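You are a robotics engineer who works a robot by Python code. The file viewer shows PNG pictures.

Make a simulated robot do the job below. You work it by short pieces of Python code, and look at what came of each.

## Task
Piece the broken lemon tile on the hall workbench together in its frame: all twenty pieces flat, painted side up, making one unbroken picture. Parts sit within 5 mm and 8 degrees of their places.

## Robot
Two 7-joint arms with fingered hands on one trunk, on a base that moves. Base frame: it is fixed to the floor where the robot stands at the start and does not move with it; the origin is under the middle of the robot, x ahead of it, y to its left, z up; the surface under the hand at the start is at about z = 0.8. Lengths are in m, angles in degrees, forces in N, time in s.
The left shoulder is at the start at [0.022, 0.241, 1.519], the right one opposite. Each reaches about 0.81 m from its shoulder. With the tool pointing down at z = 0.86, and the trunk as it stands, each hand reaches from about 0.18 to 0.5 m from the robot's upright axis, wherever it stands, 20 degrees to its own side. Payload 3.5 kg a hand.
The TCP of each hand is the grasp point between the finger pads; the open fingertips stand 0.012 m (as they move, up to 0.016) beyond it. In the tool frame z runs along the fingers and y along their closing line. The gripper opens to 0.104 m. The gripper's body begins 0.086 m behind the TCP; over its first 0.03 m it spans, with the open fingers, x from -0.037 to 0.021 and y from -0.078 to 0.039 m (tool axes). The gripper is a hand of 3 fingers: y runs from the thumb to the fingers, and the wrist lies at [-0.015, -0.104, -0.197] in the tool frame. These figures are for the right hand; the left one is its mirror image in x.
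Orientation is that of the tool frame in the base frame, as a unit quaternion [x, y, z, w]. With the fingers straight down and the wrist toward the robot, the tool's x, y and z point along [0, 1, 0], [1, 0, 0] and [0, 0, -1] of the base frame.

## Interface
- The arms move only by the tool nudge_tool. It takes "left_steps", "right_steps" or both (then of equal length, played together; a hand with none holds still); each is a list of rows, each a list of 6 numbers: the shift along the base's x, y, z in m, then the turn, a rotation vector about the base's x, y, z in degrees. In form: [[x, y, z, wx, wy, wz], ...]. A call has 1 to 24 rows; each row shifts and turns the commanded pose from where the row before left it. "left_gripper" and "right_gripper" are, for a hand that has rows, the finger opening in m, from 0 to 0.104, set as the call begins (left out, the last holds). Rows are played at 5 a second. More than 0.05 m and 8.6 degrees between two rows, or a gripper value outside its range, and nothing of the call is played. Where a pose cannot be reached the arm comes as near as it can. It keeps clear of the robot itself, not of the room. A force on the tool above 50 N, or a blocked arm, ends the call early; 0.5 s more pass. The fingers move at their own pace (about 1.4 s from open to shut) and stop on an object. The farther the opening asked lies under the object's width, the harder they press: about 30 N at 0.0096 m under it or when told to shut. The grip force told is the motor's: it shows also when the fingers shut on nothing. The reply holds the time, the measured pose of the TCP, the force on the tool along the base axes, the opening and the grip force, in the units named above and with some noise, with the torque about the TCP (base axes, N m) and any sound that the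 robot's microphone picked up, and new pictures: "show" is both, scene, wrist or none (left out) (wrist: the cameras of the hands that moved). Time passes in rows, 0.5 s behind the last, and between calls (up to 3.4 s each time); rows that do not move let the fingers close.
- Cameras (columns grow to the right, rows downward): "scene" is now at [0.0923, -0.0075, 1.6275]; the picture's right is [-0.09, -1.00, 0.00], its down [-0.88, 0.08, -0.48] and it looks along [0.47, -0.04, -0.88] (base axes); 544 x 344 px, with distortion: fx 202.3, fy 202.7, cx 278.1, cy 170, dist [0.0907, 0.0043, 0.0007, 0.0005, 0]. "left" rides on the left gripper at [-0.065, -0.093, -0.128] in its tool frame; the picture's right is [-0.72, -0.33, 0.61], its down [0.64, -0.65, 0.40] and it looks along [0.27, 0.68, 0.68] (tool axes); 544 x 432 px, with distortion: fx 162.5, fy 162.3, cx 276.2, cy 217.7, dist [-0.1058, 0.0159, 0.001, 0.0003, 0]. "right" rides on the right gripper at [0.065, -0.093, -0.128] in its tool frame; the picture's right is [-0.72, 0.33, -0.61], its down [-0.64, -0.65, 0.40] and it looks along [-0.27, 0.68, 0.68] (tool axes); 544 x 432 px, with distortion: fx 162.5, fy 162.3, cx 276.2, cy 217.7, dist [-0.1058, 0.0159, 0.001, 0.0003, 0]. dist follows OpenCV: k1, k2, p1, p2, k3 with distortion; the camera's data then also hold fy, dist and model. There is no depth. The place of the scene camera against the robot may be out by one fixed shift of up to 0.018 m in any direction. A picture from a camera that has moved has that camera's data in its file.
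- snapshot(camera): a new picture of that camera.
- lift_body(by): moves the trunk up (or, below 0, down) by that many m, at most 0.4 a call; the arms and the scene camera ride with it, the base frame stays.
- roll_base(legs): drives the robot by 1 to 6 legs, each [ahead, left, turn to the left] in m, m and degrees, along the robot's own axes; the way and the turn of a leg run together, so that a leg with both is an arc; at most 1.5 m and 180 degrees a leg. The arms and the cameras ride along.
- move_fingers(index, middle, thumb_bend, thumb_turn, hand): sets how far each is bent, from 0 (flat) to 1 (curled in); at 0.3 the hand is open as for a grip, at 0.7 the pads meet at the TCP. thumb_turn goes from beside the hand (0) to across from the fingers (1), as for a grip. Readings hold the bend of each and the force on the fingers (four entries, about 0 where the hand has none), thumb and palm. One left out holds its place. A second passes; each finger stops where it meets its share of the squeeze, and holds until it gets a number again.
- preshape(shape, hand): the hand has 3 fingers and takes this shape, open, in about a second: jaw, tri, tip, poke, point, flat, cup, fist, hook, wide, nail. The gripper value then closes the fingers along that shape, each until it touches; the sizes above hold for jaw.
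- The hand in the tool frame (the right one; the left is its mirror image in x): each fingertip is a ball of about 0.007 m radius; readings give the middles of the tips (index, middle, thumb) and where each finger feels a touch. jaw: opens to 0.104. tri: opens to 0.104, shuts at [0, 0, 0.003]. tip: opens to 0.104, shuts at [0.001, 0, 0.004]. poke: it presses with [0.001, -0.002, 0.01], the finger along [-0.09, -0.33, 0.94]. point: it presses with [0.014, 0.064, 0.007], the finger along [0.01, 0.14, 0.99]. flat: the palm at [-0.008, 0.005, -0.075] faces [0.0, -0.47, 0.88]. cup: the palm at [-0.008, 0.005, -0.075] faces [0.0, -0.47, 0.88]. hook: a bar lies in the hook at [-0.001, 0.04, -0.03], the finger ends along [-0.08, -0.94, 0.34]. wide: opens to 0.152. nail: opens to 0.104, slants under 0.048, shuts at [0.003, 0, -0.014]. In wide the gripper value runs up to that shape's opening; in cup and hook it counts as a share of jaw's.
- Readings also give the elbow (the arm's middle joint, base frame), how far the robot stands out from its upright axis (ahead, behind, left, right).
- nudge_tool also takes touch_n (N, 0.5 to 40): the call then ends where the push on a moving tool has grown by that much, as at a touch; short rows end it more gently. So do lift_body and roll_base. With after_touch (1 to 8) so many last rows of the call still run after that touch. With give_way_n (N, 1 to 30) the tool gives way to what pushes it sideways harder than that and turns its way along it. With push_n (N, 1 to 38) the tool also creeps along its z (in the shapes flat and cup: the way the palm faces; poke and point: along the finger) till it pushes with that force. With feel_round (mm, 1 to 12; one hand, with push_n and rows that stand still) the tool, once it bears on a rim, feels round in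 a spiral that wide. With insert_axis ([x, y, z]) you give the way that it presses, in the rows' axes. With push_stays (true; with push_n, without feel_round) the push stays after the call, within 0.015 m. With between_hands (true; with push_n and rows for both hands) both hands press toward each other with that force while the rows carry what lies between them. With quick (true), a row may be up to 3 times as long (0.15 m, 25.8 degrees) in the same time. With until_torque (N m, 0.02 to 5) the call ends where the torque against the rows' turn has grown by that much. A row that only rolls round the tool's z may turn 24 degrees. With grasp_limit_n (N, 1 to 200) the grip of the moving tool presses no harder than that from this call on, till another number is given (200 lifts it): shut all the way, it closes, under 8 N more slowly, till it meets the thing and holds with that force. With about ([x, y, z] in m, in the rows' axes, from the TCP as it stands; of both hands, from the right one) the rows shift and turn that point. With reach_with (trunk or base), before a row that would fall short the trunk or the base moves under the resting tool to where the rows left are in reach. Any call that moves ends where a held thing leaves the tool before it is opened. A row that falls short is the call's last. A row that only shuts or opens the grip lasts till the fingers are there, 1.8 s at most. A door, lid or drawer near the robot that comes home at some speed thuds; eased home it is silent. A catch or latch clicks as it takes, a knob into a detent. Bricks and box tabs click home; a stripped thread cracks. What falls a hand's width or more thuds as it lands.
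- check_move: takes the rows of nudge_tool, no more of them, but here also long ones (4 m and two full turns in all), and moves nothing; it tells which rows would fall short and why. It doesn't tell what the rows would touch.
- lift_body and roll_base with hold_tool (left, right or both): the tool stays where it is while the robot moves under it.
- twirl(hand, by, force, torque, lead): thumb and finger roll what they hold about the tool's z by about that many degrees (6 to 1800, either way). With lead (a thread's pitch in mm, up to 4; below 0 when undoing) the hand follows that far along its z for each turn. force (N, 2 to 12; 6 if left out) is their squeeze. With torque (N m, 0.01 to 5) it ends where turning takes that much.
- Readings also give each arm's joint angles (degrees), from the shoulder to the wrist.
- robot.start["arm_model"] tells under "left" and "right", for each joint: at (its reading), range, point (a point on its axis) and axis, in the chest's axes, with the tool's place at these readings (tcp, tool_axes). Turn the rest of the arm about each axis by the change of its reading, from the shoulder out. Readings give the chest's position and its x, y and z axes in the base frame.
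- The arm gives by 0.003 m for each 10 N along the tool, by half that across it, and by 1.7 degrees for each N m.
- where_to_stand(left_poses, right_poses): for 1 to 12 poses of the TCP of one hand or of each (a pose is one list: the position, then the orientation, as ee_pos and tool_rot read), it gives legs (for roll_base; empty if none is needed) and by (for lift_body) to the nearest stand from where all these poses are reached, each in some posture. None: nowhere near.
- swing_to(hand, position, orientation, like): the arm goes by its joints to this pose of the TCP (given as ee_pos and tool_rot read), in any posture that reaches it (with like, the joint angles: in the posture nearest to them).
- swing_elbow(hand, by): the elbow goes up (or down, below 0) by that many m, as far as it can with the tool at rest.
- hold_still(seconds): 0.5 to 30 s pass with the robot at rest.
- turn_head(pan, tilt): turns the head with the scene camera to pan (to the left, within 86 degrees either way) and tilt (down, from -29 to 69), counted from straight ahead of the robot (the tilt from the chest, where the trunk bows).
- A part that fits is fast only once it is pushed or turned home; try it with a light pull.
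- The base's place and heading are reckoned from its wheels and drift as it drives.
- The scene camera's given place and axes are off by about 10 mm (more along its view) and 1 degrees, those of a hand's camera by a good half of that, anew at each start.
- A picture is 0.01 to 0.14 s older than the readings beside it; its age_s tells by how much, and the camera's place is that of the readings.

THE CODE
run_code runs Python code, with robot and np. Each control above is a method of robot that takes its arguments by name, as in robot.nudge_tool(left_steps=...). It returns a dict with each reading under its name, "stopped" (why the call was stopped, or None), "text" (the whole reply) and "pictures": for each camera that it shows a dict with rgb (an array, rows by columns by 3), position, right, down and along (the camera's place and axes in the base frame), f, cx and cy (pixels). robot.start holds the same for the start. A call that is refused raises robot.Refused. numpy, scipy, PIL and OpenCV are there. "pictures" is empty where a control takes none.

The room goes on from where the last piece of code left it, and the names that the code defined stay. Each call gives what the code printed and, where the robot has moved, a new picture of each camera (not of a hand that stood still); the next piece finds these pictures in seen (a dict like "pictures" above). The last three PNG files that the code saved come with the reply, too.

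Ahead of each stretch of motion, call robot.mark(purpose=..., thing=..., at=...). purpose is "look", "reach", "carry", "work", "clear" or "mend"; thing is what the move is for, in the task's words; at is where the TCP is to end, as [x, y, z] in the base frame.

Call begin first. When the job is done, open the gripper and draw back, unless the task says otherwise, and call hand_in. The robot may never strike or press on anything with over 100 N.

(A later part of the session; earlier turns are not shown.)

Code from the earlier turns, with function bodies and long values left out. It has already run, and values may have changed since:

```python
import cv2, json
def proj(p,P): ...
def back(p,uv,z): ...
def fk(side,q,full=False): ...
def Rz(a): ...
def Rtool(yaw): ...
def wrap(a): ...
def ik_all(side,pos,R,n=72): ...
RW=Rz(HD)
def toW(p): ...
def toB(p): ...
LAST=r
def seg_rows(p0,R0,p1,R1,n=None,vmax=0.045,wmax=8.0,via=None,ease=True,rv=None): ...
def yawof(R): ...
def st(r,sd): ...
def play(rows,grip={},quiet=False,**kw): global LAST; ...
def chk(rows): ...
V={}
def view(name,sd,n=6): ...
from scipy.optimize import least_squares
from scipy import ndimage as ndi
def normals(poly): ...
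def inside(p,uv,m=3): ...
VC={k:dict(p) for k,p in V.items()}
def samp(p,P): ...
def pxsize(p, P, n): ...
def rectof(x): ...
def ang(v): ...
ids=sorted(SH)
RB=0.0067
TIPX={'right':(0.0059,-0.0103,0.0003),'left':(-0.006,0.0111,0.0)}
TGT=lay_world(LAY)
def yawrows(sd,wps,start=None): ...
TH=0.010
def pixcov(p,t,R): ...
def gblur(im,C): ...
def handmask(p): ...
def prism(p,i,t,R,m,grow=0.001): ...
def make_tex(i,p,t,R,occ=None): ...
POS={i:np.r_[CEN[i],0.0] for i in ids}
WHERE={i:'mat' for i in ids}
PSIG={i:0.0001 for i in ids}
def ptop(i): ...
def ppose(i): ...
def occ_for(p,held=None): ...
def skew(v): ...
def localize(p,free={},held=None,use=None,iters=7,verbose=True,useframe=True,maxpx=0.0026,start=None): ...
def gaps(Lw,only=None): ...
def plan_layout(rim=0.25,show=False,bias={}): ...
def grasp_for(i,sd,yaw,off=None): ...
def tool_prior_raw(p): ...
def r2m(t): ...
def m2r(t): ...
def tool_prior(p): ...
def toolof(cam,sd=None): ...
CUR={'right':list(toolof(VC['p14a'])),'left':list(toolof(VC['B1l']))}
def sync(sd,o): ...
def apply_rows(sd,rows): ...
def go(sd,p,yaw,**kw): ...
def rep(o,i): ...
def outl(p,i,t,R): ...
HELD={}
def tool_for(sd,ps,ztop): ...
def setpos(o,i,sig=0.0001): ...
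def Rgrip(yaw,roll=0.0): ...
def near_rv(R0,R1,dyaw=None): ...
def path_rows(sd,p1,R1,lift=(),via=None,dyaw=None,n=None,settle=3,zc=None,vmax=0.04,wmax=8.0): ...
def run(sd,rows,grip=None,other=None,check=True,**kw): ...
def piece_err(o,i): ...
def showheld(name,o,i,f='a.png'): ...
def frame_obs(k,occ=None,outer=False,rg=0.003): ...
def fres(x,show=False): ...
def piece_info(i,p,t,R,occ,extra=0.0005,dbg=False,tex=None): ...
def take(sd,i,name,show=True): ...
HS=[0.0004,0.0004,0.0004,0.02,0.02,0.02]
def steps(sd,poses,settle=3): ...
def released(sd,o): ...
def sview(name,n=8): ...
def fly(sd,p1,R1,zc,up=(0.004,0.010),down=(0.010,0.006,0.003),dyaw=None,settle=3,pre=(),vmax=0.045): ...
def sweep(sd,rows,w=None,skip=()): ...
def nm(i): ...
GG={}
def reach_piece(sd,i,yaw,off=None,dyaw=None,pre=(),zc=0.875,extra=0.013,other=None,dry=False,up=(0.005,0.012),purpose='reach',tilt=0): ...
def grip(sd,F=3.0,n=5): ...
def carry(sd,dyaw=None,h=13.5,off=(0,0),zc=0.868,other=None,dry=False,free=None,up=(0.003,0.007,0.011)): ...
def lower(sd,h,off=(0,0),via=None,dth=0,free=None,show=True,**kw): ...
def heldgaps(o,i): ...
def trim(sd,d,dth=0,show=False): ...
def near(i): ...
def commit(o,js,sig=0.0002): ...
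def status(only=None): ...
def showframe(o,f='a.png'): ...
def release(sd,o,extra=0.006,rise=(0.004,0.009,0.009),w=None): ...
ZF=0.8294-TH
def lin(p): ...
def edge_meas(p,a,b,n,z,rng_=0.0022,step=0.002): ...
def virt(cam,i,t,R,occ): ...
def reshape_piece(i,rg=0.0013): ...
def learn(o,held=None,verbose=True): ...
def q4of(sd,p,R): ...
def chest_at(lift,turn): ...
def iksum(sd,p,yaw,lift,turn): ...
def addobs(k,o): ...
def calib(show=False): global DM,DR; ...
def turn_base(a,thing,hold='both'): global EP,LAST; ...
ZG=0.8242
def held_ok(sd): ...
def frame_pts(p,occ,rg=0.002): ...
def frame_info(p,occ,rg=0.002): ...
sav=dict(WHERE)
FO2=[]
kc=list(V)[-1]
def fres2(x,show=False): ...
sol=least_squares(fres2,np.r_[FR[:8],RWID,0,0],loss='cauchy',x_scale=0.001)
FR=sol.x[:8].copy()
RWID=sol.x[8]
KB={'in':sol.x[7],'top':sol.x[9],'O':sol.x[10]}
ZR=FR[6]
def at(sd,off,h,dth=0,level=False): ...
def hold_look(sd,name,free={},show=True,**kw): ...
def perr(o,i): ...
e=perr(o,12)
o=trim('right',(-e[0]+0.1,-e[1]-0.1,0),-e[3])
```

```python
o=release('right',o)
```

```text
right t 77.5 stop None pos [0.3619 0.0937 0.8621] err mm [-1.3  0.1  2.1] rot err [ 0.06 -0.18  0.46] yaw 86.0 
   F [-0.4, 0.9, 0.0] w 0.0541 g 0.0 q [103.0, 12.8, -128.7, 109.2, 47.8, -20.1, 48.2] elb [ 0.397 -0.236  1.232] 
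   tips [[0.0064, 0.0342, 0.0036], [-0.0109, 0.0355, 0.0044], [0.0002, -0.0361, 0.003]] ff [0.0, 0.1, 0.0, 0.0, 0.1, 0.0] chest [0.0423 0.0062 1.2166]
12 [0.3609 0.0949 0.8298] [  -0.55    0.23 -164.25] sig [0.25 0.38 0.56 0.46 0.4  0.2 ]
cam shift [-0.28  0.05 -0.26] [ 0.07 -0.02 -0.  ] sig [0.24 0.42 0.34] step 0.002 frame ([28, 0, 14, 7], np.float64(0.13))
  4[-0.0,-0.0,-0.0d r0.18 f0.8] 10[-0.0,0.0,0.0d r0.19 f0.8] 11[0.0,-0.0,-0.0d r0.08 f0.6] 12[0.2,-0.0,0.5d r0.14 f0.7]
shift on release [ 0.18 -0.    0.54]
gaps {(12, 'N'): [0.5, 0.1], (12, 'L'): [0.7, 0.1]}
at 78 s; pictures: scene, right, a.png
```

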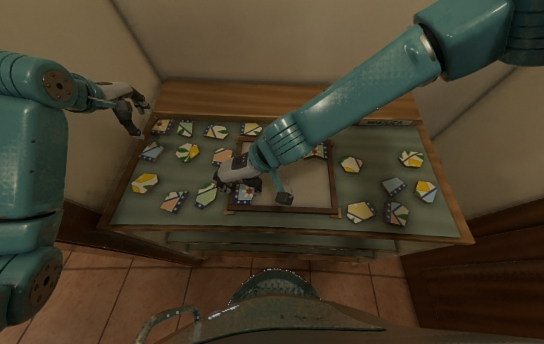

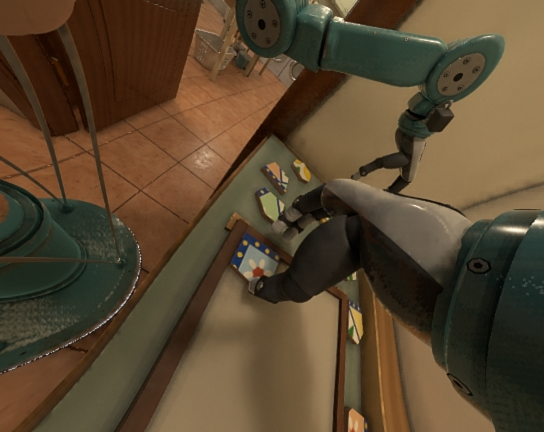

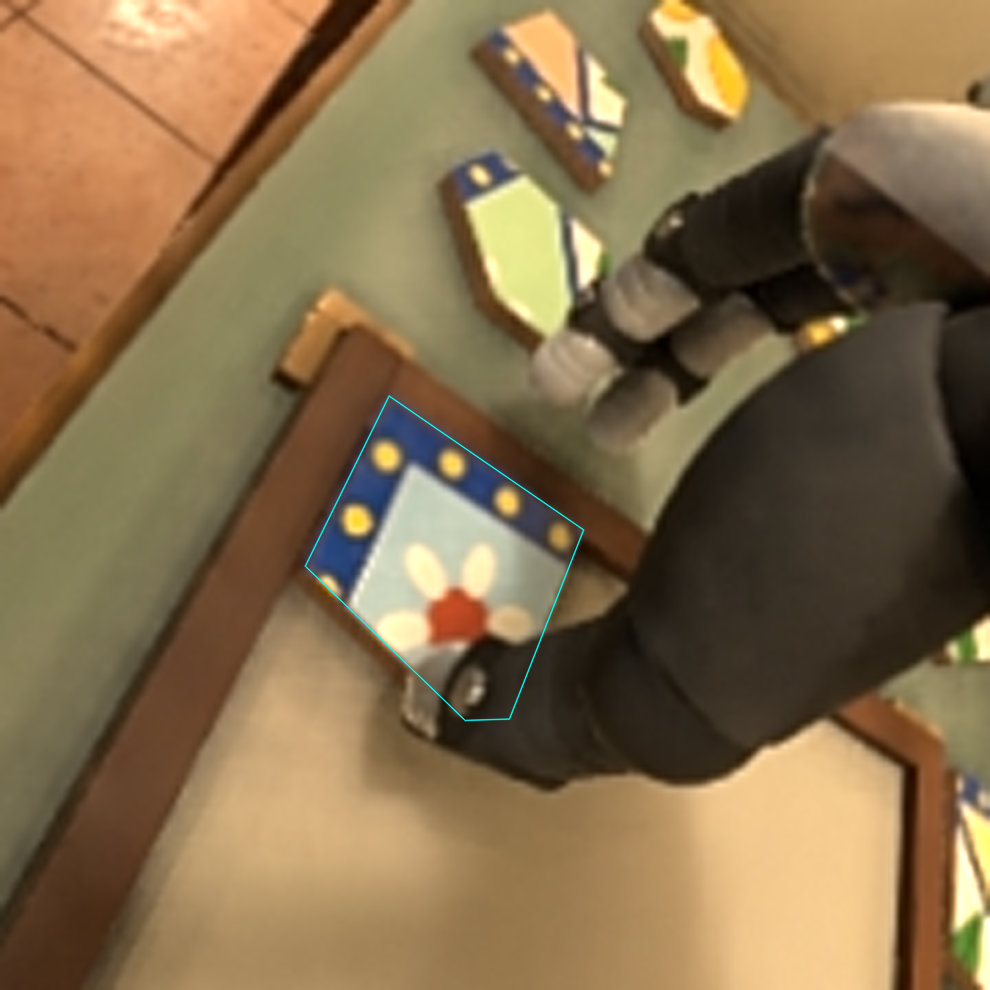

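```python
plan_layout(rim=0.3)
for yw in (80,82,84):
    for off in (-0.002,-0.004,-0.005):
        g=grasp_for(5,'right',yw,off);R=Rtool(yw)[:2,:2];tp=np.array([[TIPX['right'][k],(g['w']/2+RB+0.0065)*(1 if k<2 else -1)] for k in range(3)])@R.T+g['tcp'];print(yw,off,g['angs'],round(g['dy']*1e3,1),g['worst'].round(),np.round(tp[:,0],4))
rows=reach_piece('right',5,82,off=-0.0045,zc=0.868,up=(),dry=True)
```

```text
planned gaps min -0.16 mean 0.76 max 2.08
80 -0.002 [-4, -4, -1] 1.2 4.0 [0.5856 0.6015 0.5763]
80 -0.004 [-4, -4, -1] 1.2 4.0 [0.5836 0.5996 0.5743]
80 -0.005 [-4, -4, -1] 1.2 4.0 [0.5827 0.5986 0.5733]
82 -0.002 [-6, -6, 1] 1.7 6.0 [0.5841 0.6001 0.5778]
82 -0.004 [-6, -6, 1] 1.7 6.0 [0.5821 0.5982 0.5758]
82 -0.005 [-6, -6, 1] 1.7 6.0 [0.5812 0.5972 0.5748]
84 -0.002 [-8, -8, 3] 2.3 8.0 [0.5826 0.5987 0.5793]
84 -0.004 [-8, -8, 3] 2.3 8.0 [0.5807 0.5968 0.5773]
84 -0.005 [-8, -8, 3] 2.3 8.0 [0.5797 0.5958 0.5763]
{'i': 5, 'sd': 'right', 'yaw': 82, 'off': np.float64(-0.0045), 'tcp': array([ 0.5815, -0.0457]), 'w': np.float64(0.0592), 'dy': np.float64(0.0017), 'angs': [-6, -6, 1], 'worst': np.float64(6.0746227829184)}
clear mm {5: (4.4, 11)} rows 17
every row is in reach
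right fingertips at the last pose, as now bent (base frame): [[0.676, -0.027, 0.822], [0.693, -0.025, 0.822], [0.684, -0.097, 0.823]]
at 78 s; pictures: scene
```

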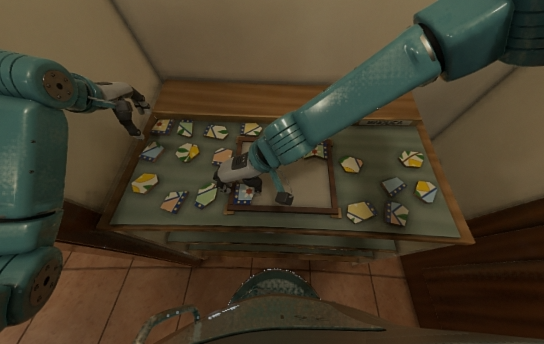

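```python
o=reach_piece('right',5,80,off=-0.0035,zc=0.868,up=())
def pose_ok(sd,o):
    g=GG[sd];e=o['tool'][0]-np.r_[g['tcp'],ZG];ok=np.abs(e[:2]).max()<0.0025 and abs(e[2])<0.002 and not LAST['stopped'] and max(LAST[sd+'_finger forces'])<1.5
    if not ok: print('POSE NOT OK')
    return ok
if pose_ok('right',o): o=grip('right',4.0);held_ok('right')
```

```text
{'i': 5, 'sd': 'right', 'yaw': 80, 'off': np.float64(-0.0035), 'tcp': array([ 0.5825, -0.0459]), 'w': np.float64(0.0591), 'dy': np.float64(0.0012), 'angs': [-4, -4, -1], 'worst': np.float64(4.0746227829183965)}
clear mm {'lip': (6.9, 11), 5: (4.7, 12)} rows 18
right t 81.9 stop None pos [ 0.585  -0.0467  0.8258] err mm [-1.6  1.3  1.1] rot err [0.05 0.06 0.33] yaw 79.8 
   F [-0.3, 0.0, 0.1] w 0.0742 g 0.0 q [94.5, 21.3, -132.5, 60.5, -18.5, 31.3, 102.3] elb [ 0.391 -0.281  1.187] 
   tips [[0.0053, 0.043, 0.0044], [-0.0112, 0.0435, 0.004], [-0.0005, -0.0447, 0.0023]] ff [0.0, 0.0, 0.1, 0.1, 0.0, 0.0] chest [0.0404 0.0051 1.2182]
cam shift [-0.72 -0.09  0.45] [-0.04  0.18 -0.02] sig [0.2  0.17 0.17] step 0.002 frame ([26, 7, 20, 24], np.float64(0.15))
  4[-0.1,0.0,-0.0d r0.18 f0.8] 5[-0.1,-0.0,-0.0d r0.19 f0.7] 8[-0.0,-0.0,-0.0d r0.10 f0.8] 12[0.2,0.3,-0.2d r0.15 f0.8] 13[0.1,-0.2,0.2d r0.06 f0.8] 14[0.1,-0.3,0.0d r0.12 f0.9]
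tool error mm [-0.45  0.19  0.88] [-0.16  0.33 -0.07] None
right t 84.1 stop None pos [ 0.5851 -0.0466  0.826 ] err mm [-1.5  1.4  2.2] rot err [0.16 0.04 0.33] yaw 79.8 
   F [0.1, 0.5, -0.3] w 0.0531 g 4.2 q [94.5, 21.4, -132.5, 60.5, -18.5, 31.3, 102.3] elb [ 0.391 -0.281  1.187] 
   tips [[0.0057, 0.0318, 0.0038], [-0.0107, 0.0311, 0.0044], [-0.0007, -0.0386, 0.0023]] ff [1.7, 1.8, 0.0, 0.1, 3.2, 0.0] chest [0.0404 0.0052 1.2182]
[[0.007, 0.0257, 0.0053], [-0.0109, 0.0255, 0.0042], [0.0003, -0.0336, 0.0049]]
cam shift [-0.65 -0.01  1.06] [-0.03  0.18 -0.02] sig [0.2  0.18 0.17] step 0.003 frame ([26, 7, 20, 24], np.float64(0.13))
  4[-0.1,0.0,-0.1d r0.18 f0.8] 5[-0.8,-3.1,-0.5d r0.17 f0.5] 8[-0.0,-0.0,-0.0d r0.09 f0.8] 12[0.2,0.3,-0.2d r0.16 f0.8] 13[0.1,-0.2,0.2d r0.06 f0.8] 14[0.1,-0.3,0.0d r0.13 f0.9]
in hand [-3.66 -2.98  3.74] tool [ 0.582  -0.0456  0.8252]
at 84 s; pictures: scene, right, a.png
```

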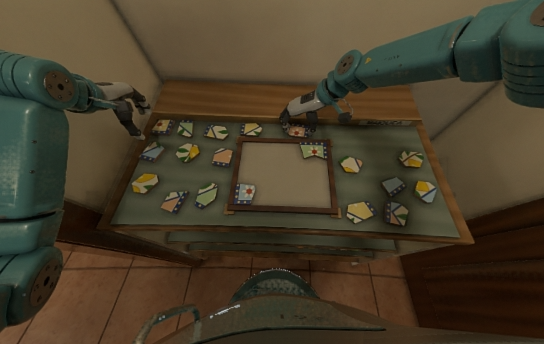

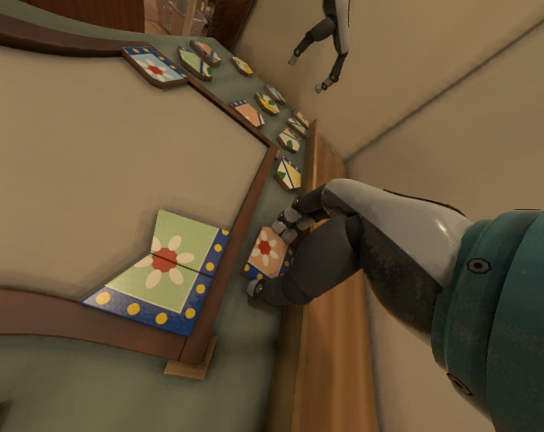

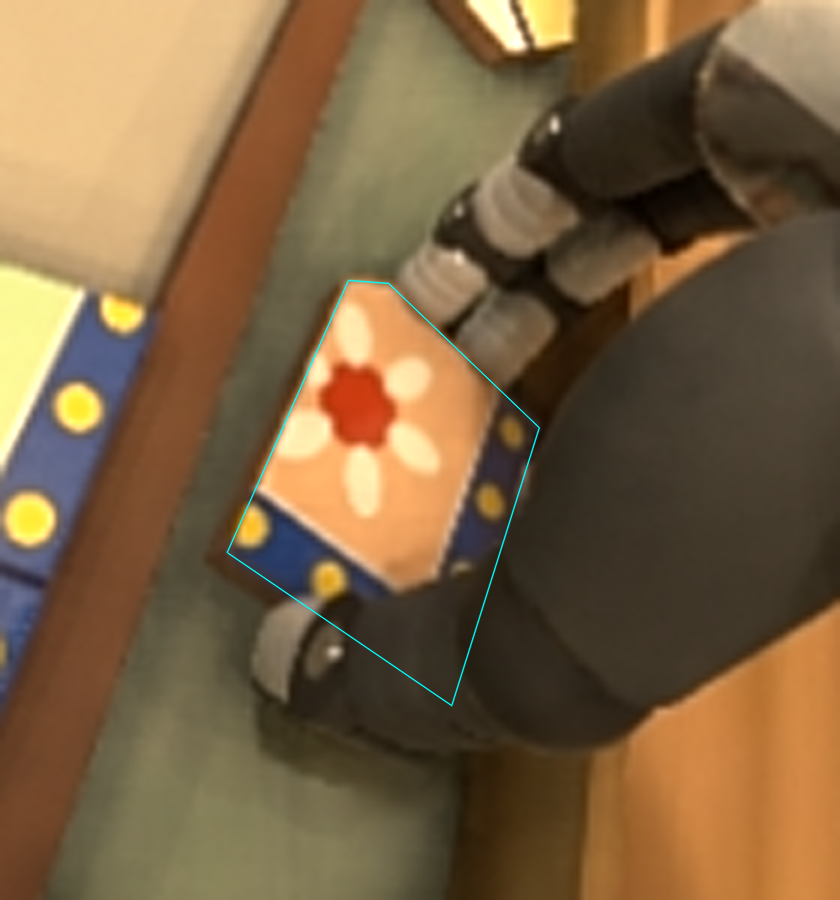

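```python
def regrip(sd,dz,F=4.0):
    i=HELD[sd][0];WHERE[i]='mat';HELD.pop(sd);g=GG[sd]
    robot.mark(purpose='mend',thing=nm(i),at=toB(m2r(np.r_[g['tcp'],ZG])).tolist())
    r=play({sd:[[0]*6,[0,0,dz,0,0,0],[0]*6]},{sd:g['w']+0.008},quiet=True)
    k='g%d_%d'%(i,len(V));view(k,sd);o=localize(V[k],free={i:(0.001,1)},verbose=False);sync(sd,o);setpos(o,i);print('z',o['tool'][0][2],r[sd+'_finger forces'])
    g['tcp']=CUR[sd][0][:2].copy();return o
o=regrip('right',-0.0014)
if abs(CUR['right'][0][2]-ZG)<0.0008: o=grip('right',4.0);held_ok('right');rows=carry('right',h=8,dry=True)
```

```text
z 0.823378503670483 [0.1, 0.0, 0.0, 0.0, 0.0, 0.1]
at 86 s; pictures: scene, right
```

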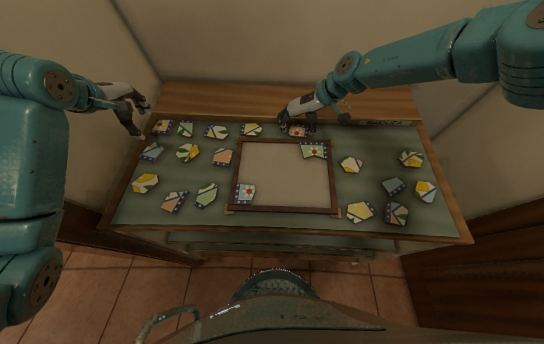

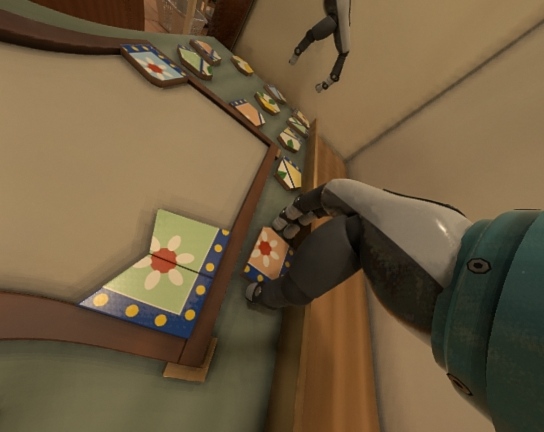

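```python
ZG=0.8238
def grip(sd,F=4.0,n=4):
    g=GG[sd];i=g['i']
    d=np.r_[g['tcp'],ZG]-CUR[sd][0];d[:2]*=(np.linalg.norm(d[:2])>0.0012)
    d[2]=0 if -0.0006<d[2]<0.0008 else d[2]+(-0.0003 if d[2]<0 else 0)
    rows=np.zeros((n,6));rows[0,:3]=d
    r=play({sd:rows},{sd:0.0},grasp_limit_n=F);print(r.get(sd+'_touch'))
    k='h%d_%d'%(i,len(V));view(k,sd);return take(sd,i,k)
def held_ok(sd):
    ff=LAST[sd+'_finger forces'];t=LAST.get(sd+'_touch') or [None]*3
    ok=ff[4]>2.5 and min(ff[0],ff[1])>0.3 and all(a is not None for a in t[:3]) and HELD[sd][1][2]<0.0032
    if not ok: print('GRIP NOT OK',ff,t)
    return ok
o=grip('right',4.0);held_ok('right');rows=carry('right',h=8,dry=True)
```

```text
right t 87.3 stop None pos [ 0.5852 -0.047   0.8243] err mm [-1.4  1.   1.9] rot err [0.05 0.06 0.33] yaw 79.8 
   F [-0.4, 0.0, -0.4] w 0.0558 g 4.3 q [94.2, 21.1, -132.5, 60.1, -18.5, 31.3, 102.3] elb [ 0.388 -0.277  1.184] 
   tips [[0.0066, 0.0351, 0.0041], [-0.0114, 0.0332, 0.0042], [0.0002, -0.0368, 0.0023]] ff [2.6, 1.1, 0.1, 0.0, 3.9, 0.0] chest [0.0404 0.0051 1.2182]
[[0.0069, 0.0306, 0.0044], [-0.0114, 0.0276, 0.0036], [-0.0001, -0.0308, 0.0033]]
cam shift [-0.69  0.34  0.58] [-0.06  0.13  0.05] sig [0.2  0.17 0.17] step 0.005 frame ([25, 7, 20, 23], np.float64(0.16))
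  4[-0.1,0.0,-0.0d r0.17 f0.8] 5[0.6,3.7,-0.5d r0.19 f0.5] 8[-0.0,0.0,-0.0d r0.10 f0.8] 12[0.2,0.3,-0.2d r0.15 f0.8] 13[0.1,-0.2,0.2d r0.06 f0.8] 14[0.1,-0.3,0.0d r0.13 f0.9]
in hand [-3.7  -0.47  1.78] tool [ 0.582  -0.0449  0.8233]
clear mm {'lip': (0.8, 0)} rows 20
right hand would fall short: row 5, 6, 7, 8, 9, 10 (row 5: joint 5, 7 at its end (1 is at the shoulder); short by 0.01 m and 3.0 degrees; another posture of the arm reaches the last pose; with reach_with the robot looks for a place from which the rows are in reach)
right fingertips at the last pose, as now bent (base frame): [[0.513, -0.144, 0.836], [0.515, -0.161, 0.836], [0.444, -0.163, 0.837]]
at 87 s; pictures: scene, right, a.png
```

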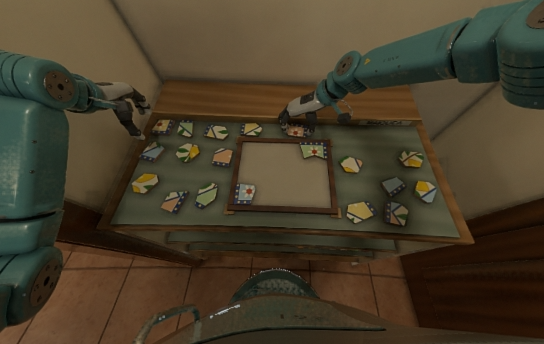

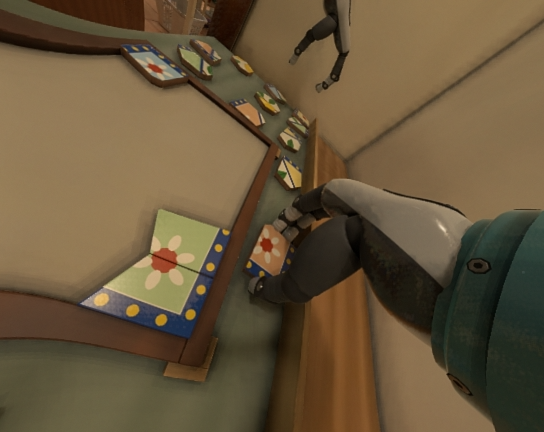

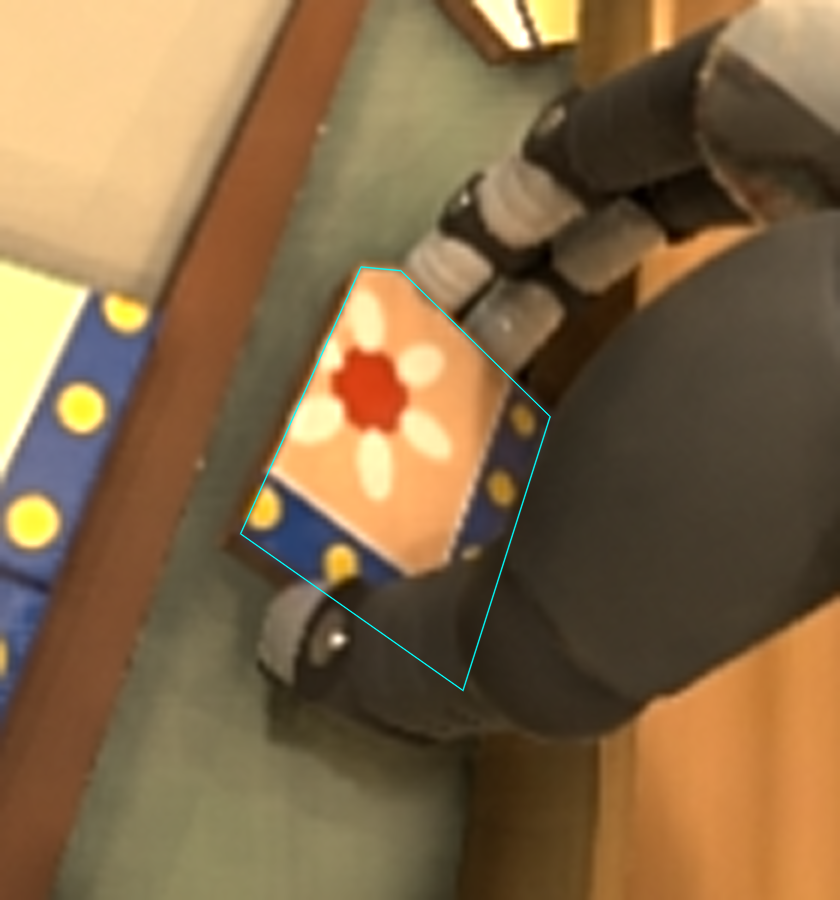

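```python
t2,R2t=at('right',(0.5,0.5),8);y0=yawof(CUR['right'][1]);y2=yawof(R2t);print(t2,y0,y2)
a=CUR['right'][0]+[-0.004,0,0.03];b=t2+[0,0,0.02]
for vx,vy in [(0.46,-0.07),(0.44,0.0),(0.42,0.04),(0.46,0.02),(0.40,-0.1),(0.40,-0.04),(0.48,-0.02)]:
    for vyaw in (80,95,65):
        t=chk({'right':yawrows('right',[(a,y0),(np.array([vx,vy,0.862]),vyaw),(b,y2),(t2,y2)],start=(CUR['right'][0],y0))})
        print(vx,vy,vyaw,t.split('\n')[0][:110])
```

```text
[ 0.3652 -0.1026  0.8392] 79.89817168261602 0.6678230927285521
0.46 -0.07 80 right hand would fall short: row 3, 4 (row 3: joint 5, 7 at its end (1 is at the shoulder); short by 0.045 m a
0.46 -0.07 95 right hand would fall short: row 3, 4 (row 3: joint 5, 7 at its end (1 is at the shoulder); short by 0.037 m a
0.46 -0.07 65 right hand would fall short: row 3, 4 (row 3: joint 5, 7 at its end (1 is at the shoulder); short by 0.055 m a
0.44 0.0 80 right hand would fall short: row 3, 4 (row 3: joint 5, 7 at its end (1 is at the shoulder); short by 0.064 m a
0.44 0.0 95 right hand would fall short: row 3, 4 (row 3: joint 5, 7 at its end (1 is at the shoulder); short by 0.053 m a
0.44 0.0 65 right hand would fall short: row 3, 4 (row 3: joint 5, 7 at its end (1 is at the shoulder); short by 0.083 m a
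0.42 0.04 80 every row is in reach
0.42 0.04 95 every row is in reach
0.42 0.04 65 right hand would fall short: row 3, 4 (row 3: joint 5, 7 at its end (1 is at the shoulder); short by 0.114 m a
0.46 0.02 80 every row is in reach
0.46 0.02 95 right hand would fall short: row 3, 4 (row 3: joint 5, 7 at its end (1 is at the shoulder); short by 0.065 m a
0.46 0.02 65 right hand would fall short: row 3, 4 (row 3: joint 5, 7 at its end (1 is at the shoulder); short by 0.103 m a
0.4 -0.1 80 right hand would fall short: row 3, 4 (row 3: joint 5, 7 at its end (1 is at the shoulder); short by 0.016 m a
0.4 -0.1 95 right hand would fall short: row 3, 4 (row 3: joint 5, 7 at its end (1 is at the shoulder); short by 0.013 m a
0.4 -0.1 65 right hand would fall short: row 3, 4 (row 3: joint 5, 7 at its end (1 is at the shoulder); short by 0.019 m a
0.4 -0.04 80 right hand would fall short: row 3, 4 (row 3: joint 5, 7 at its end (1 is at the shoulder); short by 0.035 m a
0.4 -0.04 95 right hand would fall short: row 3, 4 (row 3: joint 5, 7 at its end (1 is at the shoulder); short by 0.029 m a
0.4 -0.04 65 right hand would fall short: row 3, 4 (row 3: joint 5, 7 at its end (1 is at the shoulder); short by 0.045 m a
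0.48 -0.02 80 right hand would fall short: row 3, 4 (row 3: joint 5, 7 at its end (1 is at the shoulder); short by 0.068 m a
0.48 -0.02 95 right hand would fall short: row 3, 4 (row 3: joint 5, 7 at its end (1 is at the shoulder); short by 0.055 m a
0.48 -0.02 65 right hand would fall short: row 3, 4 (row 3: joint 5, 7 at its end (1 is at the shoulder); short by 0.085 m a
at 87 s; pictures: scene
```

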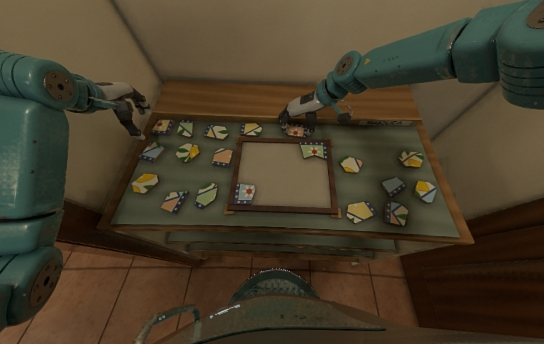

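```python
mid=np.array([0.415,0.045,0.862]);Rm_=Rz(4)@CUR['right'][1]
pre=np.array([[-0.0012,0,0.003,0,0,0],[-0.002,0,0.007,0,0,0],[-0.003,0,0.011,0,0,0]])
p0=CUR['right'][0]+pre[:,:3].sum(0)
rows=np.concatenate([pre,seg_rows(p0,CUR['right'][1],mid,Rm_,via=[np.r_[p0[:2]+[-0.02,0.005],0.866]],vmax=0.03)])
sweep('right',rows);print(chk({'right':np.concatenate([rows,yawrows('right',[(b,y2),(t2,y2)],start=(mid,y0+4))])}))
robot.mark(purpose='carry',thing=nm(5),at=toB(m2r(t2)).tolist())
r=run('right',rows)
```

```text
clear mm {'lip': (1.4, 0)} rows 13
every row is in reach
right fingertips at the last pose, as now bent (base frame): [[0.513, -0.143, 0.836], [0.515, -0.16, 0.836], [0.445, -0.162, 0.837]]
right t 90.4 stop None pos [0.4192 0.0412 0.8632] err mm [-0.4 -0.7  2. ] rot err [-0.11 -0.27 -0.12] yaw 83.4 
   F [0.0, -0.3, -1.1] w 0.0549 g 3.7 q [115.0, 10.4, -146.6, 105.3, -20.2, -3.6, 123.6] elb [ 0.39  -0.227  1.284] 
   tips [[0.0066, 0.0351, 0.0041], [-0.0114, 0.0332, 0.0042], [0.0002, -0.0368, 0.0023]] ff [2.5, 1.0, 0.1, 0.0, 3.7, 0.1] chest [0.042  0.0058 1.2152]
at 90 s; pictures: scene, right
```

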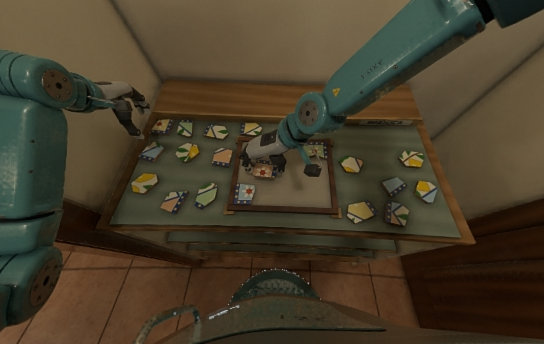

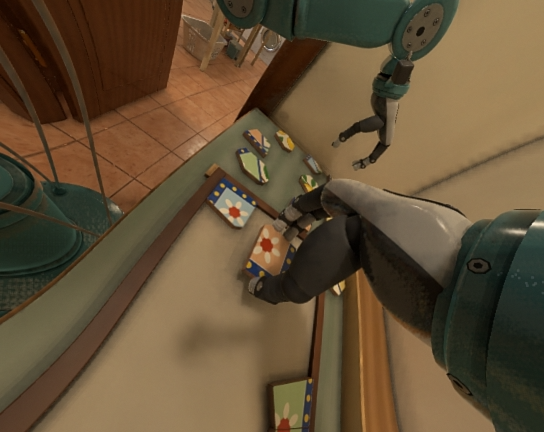

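```python
def family(sd,n=72):
    c=toW(LAST['chest position']);Rc=RW.T@np.array(LAST['chest axes']).T;p,R=fk(sd,LAST[sd+'_joint angles']);Q,E,W=ik_all(sd,p,R,n);return Q,E@Rc.T+c
Q,E=family('right')
for q,e in zip(Q,E):
    if q[5]<0 and e[0]>0.2: print(np.round(q).astype(int),np.round(e,3))
```

```text
[ 113   13 -144  105   29   -4   72] [ 0.392 -0.24   1.274]
[ 111   16 -140  105   58   -7   40] [ 0.394 -0.254  1.262]
[ 108   19 -136  105   67  -11   28] [ 0.394 -0.267  1.249]
[ 105   21 -132  105   71  -15   21] [ 0.394 -0.279  1.235]
[ 102   24 -127  105   72  -18   17] [ 0.392 -0.29   1.22 ]
[  98   26 -122  105   73  -22   13] [ 0.39  -0.3    1.205]
[  95   28 -117  105   73  -26   10] [ 0.387 -0.309  1.188]
[  91   30 -112  105   72  -30    7] [ 0.383 -0.316  1.172]
[  86   31 -107  105   71  -34    5] [ 0.378 -0.322  1.155]
[  82   32 -102  105   70  -38    3] [ 0.372 -0.327  1.138]
[ 78  32 -96 105  69 -42   1] [ 0.366 -0.331  1.121]
[ 73  33 -90 105  68 -46  -2] [ 0.359 -0.332  1.104]
[ 69  32 -85 105  67 -50  -4] [ 0.351 -0.333  1.087]
[ 64  32 -79 105  65 -53  -6] [ 0.343 -0.332  1.071]
[ 60  31 -74 105  64 -57  -8] [ 0.334 -0.329  1.054]
[ 56  30 -68 105  62 -61 -10] [ 0.325 -0.325  1.039]
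[ 52  28 -63 105  60 -64 -13] [ 0.315 -0.32   1.024]
[ 48  26 -58 105  58 -68 -15] [ 0.305 -0.313  1.01 ]
[ 44  24 -53 105  56 -71 -17] [ 0.295 -0.305  0.997]
[ 41  22 -49 105  54 -75 -20] [ 0.284 -0.296  0.985]
[ 38  19 -45 105  52 -78 -22] [ 0.274 -0.285  0.974]
[ 35  16 -41 105  49 -81 -25] [ 0.263 -0.273  0.964]
[ 33  13 -37 105  47 -84 -28] [ 0.252 -0.261  0.955]
[ 31  10 -33 105  44 -87 -31] [ 0.242 -0.247  0.948]
[ 29   7 -30 105  42 -90 -34] [ 0.232 -0.233  0.942]
[ 27   4 -26 105  39 -93 -37] [ 0.222 -0.218  0.938]
[ 25   0 -23 105  36 -95 -40] [ 0.213 -0.202  0.935]
[ 24  -4 -20 105  32 -97 -43] [ 0.204 -0.186  0.933]
at 90 s; pictures: none, as the robot has not moved
```

```python
r=robot.swing_elbow(hand='right',by=-0.22);LAST=r;st(r,'right');print(r.get('right_touch'))
o=hold_look('right','e5_%d'%len(V),show=False)
```

```text
right t 92.8 stop None pos [0.4209 0.0414 0.862 ] err mm [ 1.3 -0.5  0.8] rot err [-0.21 -0.14 -0.12] yaw 83.4 
   F [0.7, -0.2, -0.7] w 0.0548 g 4.4 q [93.3, 28.0, -116.6, 104.5, 73.5, -26.7, 8.4] elb [ 0.386 -0.308  1.186] 
   tips [[0.0066, 0.0351, 0.0041], [-0.0114, 0.0332, 0.0042], [0.0002, -0.0368, 0.0023]] ff [2.4, 1.1, 0.0, 0.0, 3.6, 0.1] chest [0.0397 0.0058 1.2184]
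[[0.0072, 0.0294, 0.0046], [-0.0104, 0.0284, 0.0038], [0.0001, -0.0302, 0.0028]]
cam shift [ 0.01  0.39 -0.45] [ 0.01 -0.07 -0.01] sig [0.3  0.3  0.28] step 0.018 frame ([24, 0, 24, 11], np.float64(0.21))
  10[-0.0,-0.0,0.0d r0.20 f0.8] 11[-0.0,0.0,0.1d r0.11 f0.8] 12[-0.1,0.1,-0.0d r0.14 f0.9] 13[0.1,-0.5,0.1d r0.09 f0.8]
  held moved (world axes) [0.   0.09 0.05] [-0.04 -0.7   0.12] rel 0.09 frac 0.52 sig [0.15 0.18 0.27 0.27 0.29 0.15]
piece 5 vs target: xy mm [ 55.82 149.93] bottom over floor 29.55 rot [-0.85 -0.78 83.03]
at 93 s; pictures: scene
```

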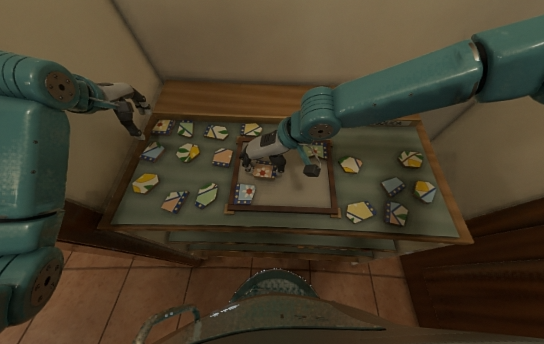

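```python
def carry(sd,dyaw=None,h=11.5,off=(0,0),zc=0.864,other=None,dry=False,free=None,up=(0.003,0.007,0.011),pre=(),settle=4):
    i=HELD[sd][0];t2,R=at(sd,off,h,level=True)
    if dyaw is None: dyaw=wrap(yawof(R)-yawof(CUR[sd][1]))
    else: dyaw=dyaw+wrap(yawof(R)-yawof(CUR[sd][1])-dyaw)
    rows=fly(sd,t2,R,zc,up=up,down=(0.007,0.003),dyaw=dyaw,pre=pre,settle=settle)
    sweep(sd,rows)
    if dry: print(chk({sd:[rows[k:k+2].sum(0) for k in range(0,len(rows),2)]}));return rows
    robot.mark(purpose='carry',thing=nm(i),at=toB(m2r(t2-[0,0,0.002])).tolist())
    r=run(sd,rows,other=other);print(r.get(sd+'_touch'))
    if r['stopped']: return None
    k='c%d_%d'%(i,len(V));o=hold_look(sd,k,free=free or {j:(0.0005,1) for j in ids if WHERE[j]=='frame' and PSIG[j]>0.00035});o['name']=k
    if max(np.sqrt(np.diag(o['C'])[:3]))<0.0005: addobs(k,o)
    heldgaps(o,i);print('err',np.round(perr(o,i),2));learn(o,(i,)+o['heldW'])
    return o
o=carry('right',h=7.5,off=(0.4,0.4),up=(),zc=0.858)
```

```text
clear mm {} rows 19
right t 96.7 stop None pos [ 0.3675 -0.1062  0.8405] err mm [-0.7 -1.4  1.3] rot err [-0.1   0.07  0.35] yaw 0.8 
   F [1.3, -1.4, -0.5] w 0.0548 g 4.0 q [60.3, 45.9, -98.6, 136.8, 10.6, -92.8, 102.4] elb [ 0.304 -0.399  1.075] 
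   tips [[0.0066, 0.0351, 0.0041], [-0.0116, 0.0342, 0.0025], [0.0002, -0.0368, 0.0023]] ff [2.5, 1.0, 0.0, 0.1, 3.7, 0.0] chest [0.0414 0.004  1.2185]
[[0.007, 0.0301, 0.0037], [-0.0109, 0.0282, 0.0033], [0.0004, -0.0309, 0.0025]]
cam shift [ 0.5  -0.    0.64] [-0.02  0.05  0.09] sig [0.13 0.21 0.13] step 0.000 frame ([20, 0, 19, 30], np.float64(0.14))
  7[-0.0,-0.0,0.0d r0.17 f0.3] 8[0.0,-0.0,-0.0d r0.07 f0.8] 12[0.0,-0.1,-0.0d r0.14 f0.9] 13[0.1,-0.0,-0.1d r0.10 f0.7] 14[0.0,-0.0,0.0d r0.19 f0.4] 17[0.0,0.0,0.0d r0.16 f0.7] 19[0.0,0.0,-0.0d r0.13 f0.8] 20[-0.0,0.0,0.0d r0.09 f0.8]
  held moved (world axes) [-0.01  0.07 -0.08] [-0.59 -0.05  0.21] rel 0.12 frac 0.52 sig [0.21 0.13 0.28 0.35 0.32 0.18]
piece 5 vs target: xy mm [0.77 0.33] bottom over floor 7.97 rot [ 0.41 -0.07  0.57]
gaps {(5, 'R'): [0.7, 0.2], (5, 'N'): [1.4, 1.0]}
err [0.77 0.36 7.98 0.57]
at 97 s; pictures: scene, right, a.png
```

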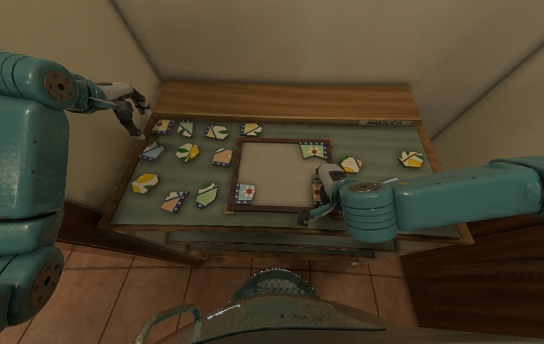

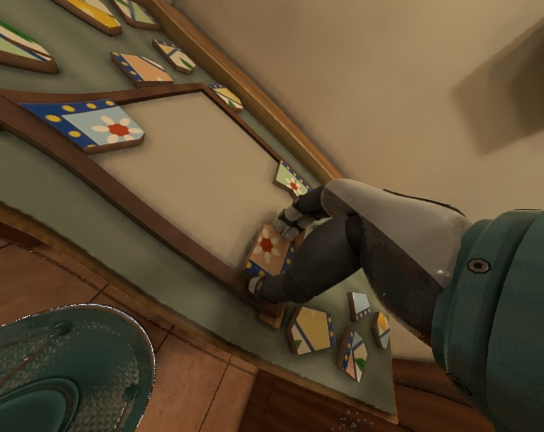

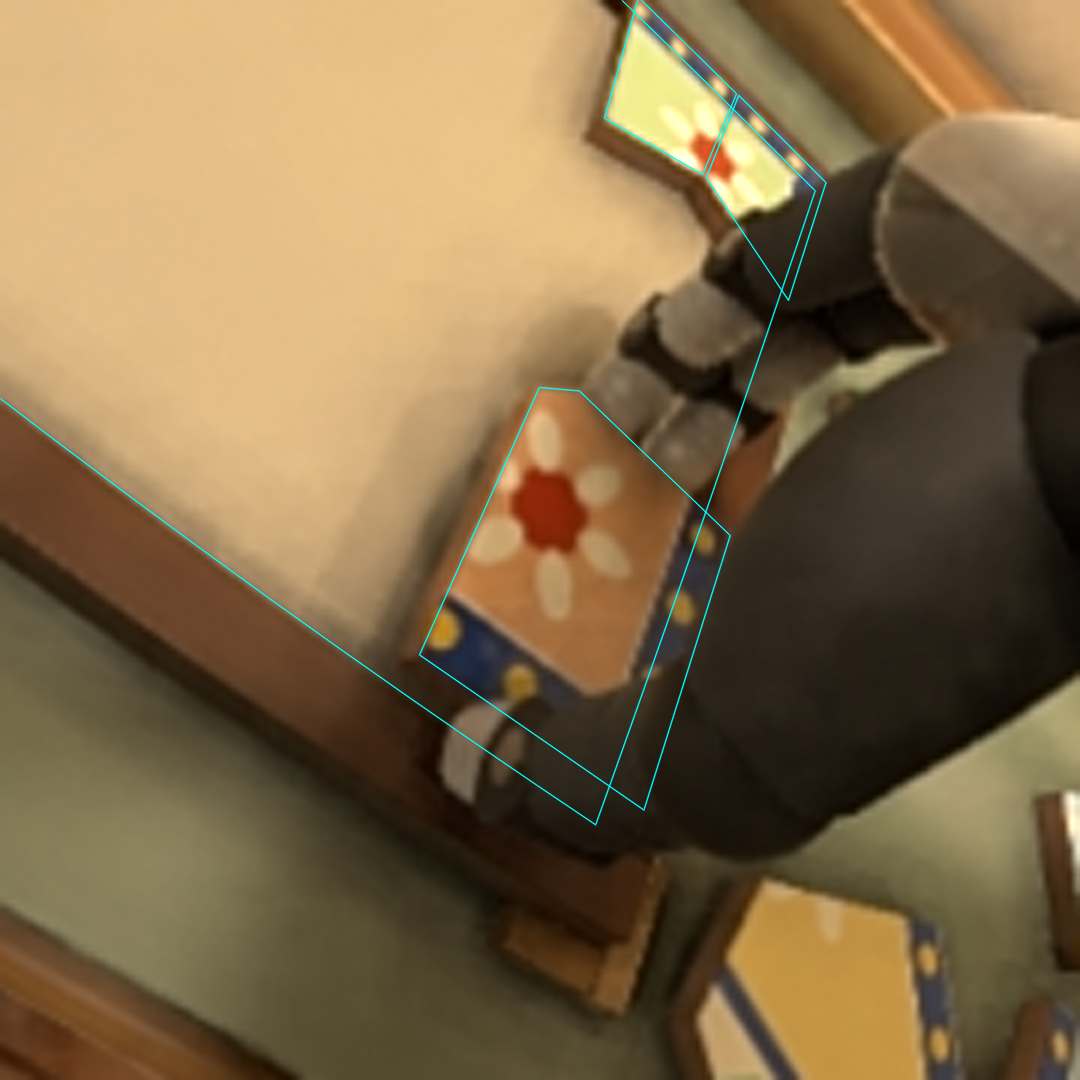

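```python
def settle(sd,o,over,off=(0,0),dth=0,show=False):
    i=HELD[sd][0];e=perr(o,i);h={'rim':8.3,'piece':11.8}[over]-HELD[sd+'0'][0][2]*1e3 if isinstance(over,str) else over
    o=trim(sd,(off[0]-e[0],off[1]-e[1],h-e[2]),dth-e[3],show=show);print('err',np.round(perr(o,i),2));return o
def mingap(o,i):
    t,R=o['heldW'];tb=t-0.5*TH*R[:,2];L={j:POS[j] for j in ids if WHERE[j]=='frame'}
    L[i]=np.r_[tb[:2],ang(R[:2,0])];return min(v.min() for v in gaps(L,[i]).values())
def good(o,i,tol=0.45,mg=0.0):
    e=perr(o,i);ok=np.abs(e[:2]).max()<tol and abs(e[3])<0.7 and mingap(o,i)>mg
    if not ok: print('NOT YET',np.round(e,2),mingap(o,i))
    return ok
o=settle('right',o,'rim',off=(0,0.2))
if good(o,5): o=release('right',o)
```

```text
right t 97.4 stop None pos [ 0.3666 -0.1042  0.8396] err mm [-0.7  0.8  1.9] rot err [ 0.05 -0.1   0.18] yaw 0.1 
   F [-0.1, 1.0, 0.0] w 0.0548 g 4.1 q [59.8, 45.5, -98.7, 136.7, 10.2, -93.6, 103.2] elb [ 0.303 -0.397  1.071] 
   tips [[0.0066, 0.0351, 0.0041], [-0.0116, 0.0342, 0.0025], [0.0002, -0.0368, 0.0023]] ff [2.5, 1.1, 0.0, 0.1, 3.7, 0.0] chest [0.0414 0.004  1.2185]
[[0.0068, 0.0304, 0.0039], [-0.0112, 0.0278, 0.0027], [0.0006, -0.0302, 0.0029]] [-0.07, -0.04, -0.69]
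cam shift [-0.19 -0.51  0.39] [-0.09  0.04  0.11] sig [0.13 0.23 0.13] step 0.000 frame ([20, 0, 18, 30], np.float64(0.13))
  8[0.0,-0.0,-0.0d r0.07 f0.8] 12[0.0,-0.1,-0.0d r0.14 f0.9] 13[0.1,0.0,-0.1d r0.10 f0.7] 14[0.0,-0.0,0.1d r0.17 f0.5] 17[0.0,0.0,0.0d r0.16 f0.7] 19[0.0,0.0,-0.0d r0.13 f0.8] 20[-0.0,0.0,0.0d r0.09 f0.8]
  held moved (world axes) [-0.04  0.09 -0.04] [-0.56 -0.01  0.22] rel 0.13 frac 0.52 sig [0.21 0.14 0.29 0.36 0.33 0.19]
piece 5 vs target: xy mm [-0.84  0.24] bottom over floor 6.25 rot [ 0.45 -0.04 -0.27]
gaps {(5, 'R'): [0.2, 0.5], (5, 'N'): [-0.6, -0.3]}
err [-0.83  0.28  6.25 -0.27]
NOT YET [-0.83  0.28  6.25 -0.27] -0.5938448162432182
at 97 s; pictures: scene
```

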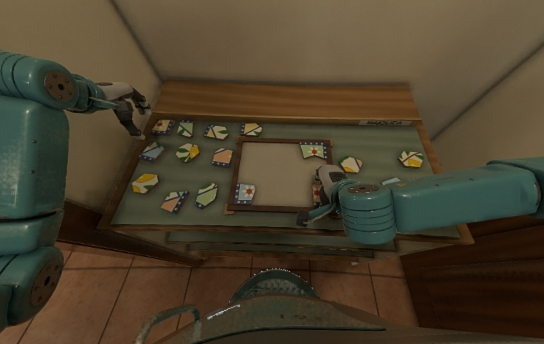

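```python
o=trim('right',(0.7,0,0.1),0.15)
if good(o,5): o=release('right',o)
```

```text
right t 98.1 stop None pos [ 0.3669 -0.1044  0.8392] err mm [-1.2  0.5  1.4] rot err [ 0.05 -0.1   0.03] yaw 0.1 
   F [-0.3, 0.6, -0.1] w 0.0548 g 4.3 q [59.9, 45.5, -98.6, 136.5, 10.3, -93.3, 103.1] elb [ 0.303 -0.397  1.071] 
   tips [[0.0066, 0.0351, 0.0041], [-0.0116, 0.0342, 0.0025], [0.0002, -0.0368, 0.0023]] ff [2.6, 1.1, 0.0, 0.0, 3.6, 0.0] chest [0.0414 0.004  1.2185]
[[0.0071, 0.0305, 0.0047], [-0.0109, 0.0276, 0.0029], [0.0006, -0.0295, 0.003]] [-0.17, 0.1, -0.44]
cam shift [-0.26 -0.09  0.31] [-0.12 -0.01 -0.02] sig [0.13 0.23 0.13] step 0.001 frame ([20, 0, 19, 29], np.float64(0.18))
  8[0.0,-0.0,0.0d r0.07 f0.8] 12[0.0,-0.1,-0.0d r0.14 f0.9] 13[0.1,-0.0,0.0d r0.11 f0.7] 14[0.0,-0.0,0.0d r0.17 f0.5] 17[0.0,0.0,0.0d r0.16 f0.7] 19[0.0,0.0,-0.0d r0.13 f0.8] 20[-0.1,0.0,-0.0d r0.09 f0.8]
  held moved (world axes) [-0.03  0.09 -0.05] [-0.56 -0.01  0.22] rel 0.12 frac 0.52 sig [0.21 0.14 0.29 0.36 0.33 0.19]
piece 5 vs target: xy mm [0.12 0.45] bottom over floor 6.05 rot [ 0.49 -0.04 -0.21]
gaps {(5, 'R'): [0.5, 0.7], (5, 'N'): [0.4, 0.6]}
NOT YET [ 0.13  0.49  6.05 -0.21] 0.39333277958286583
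at 98 s; pictures: scene
```

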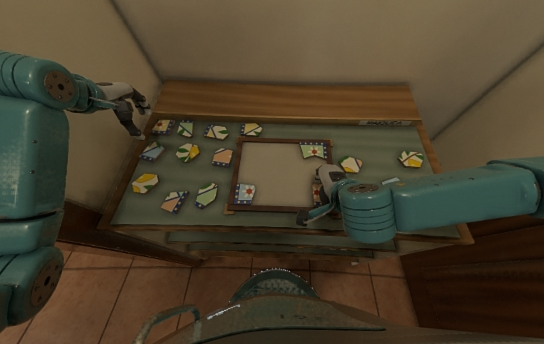

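```python
o=release('right',o);learn(o)
```

```text
right t 100.3 stop None pos [ 0.3683 -0.1046  0.8603] err mm [0.2 0.4 0.5] rot err [ 0.05 -0.1   0.03] yaw 0.1 
   F [-0.1, -0.2, 0.1] w 0.0651 g 0.1 q [63.0, 45.9, -97.6, 140.0, 14.0, -96.2, 103.2] elb [ 0.306 -0.4    1.083] 
   tips [[0.0059, 0.0405, 0.0044], [-0.0105, 0.0388, 0.0046], [0.0004, -0.0401, 0.0031]] ff [0.0, 0.0, 0.0, 0.0, 0.0, 0.1] chest [0.0417 0.0046 1.2175]
5 [ 0.3645 -0.1053  0.8292] [ -0.3   -0.01 -80.29] sig [0.37 0.28 0.64 0.54 0.55 0.24]
cam shift [-0.01 -0.23 -0.13] [-0.01  0.02  0.04] sig [0.13 0.19 0.13] step 0.034 frame ([27, 2, 19, 30], np.float64(0.15))
  4[-0.0,-0.0,-0.0d r0.21 f0.8] 5[-0.0,1.2,0.2d r0.22 f0.7] 7[0.0,-0.0,0.0d r0.11 f0.6] 8[-0.0,-0.0,-0.0d r0.07 f0.8] 12[0.0,-0.1,-0.0d r0.15 f0.9] 13[0.1,0.0,-0.0d r0.10 f0.7] 14[0.0,-0.1,0.0d r0.18 f0.5] 17[0.0,0.0,0.0d r0.17 f0.7] 18[-0.0,-0.0,0.0d r0.14 f0.8] 19[0.0,0.0,-0.0d r0.11 f0.8] 20[-0.0,0.0,-0.0d r0.09 f0.7]
shift on release [-0.03  1.2   0.23]
gaps {(5, 'R'): [1.7, 1.7], (5, 'N'): [0.5, 0.5]}
at 100 s; pictures: scene, right, a.png
```

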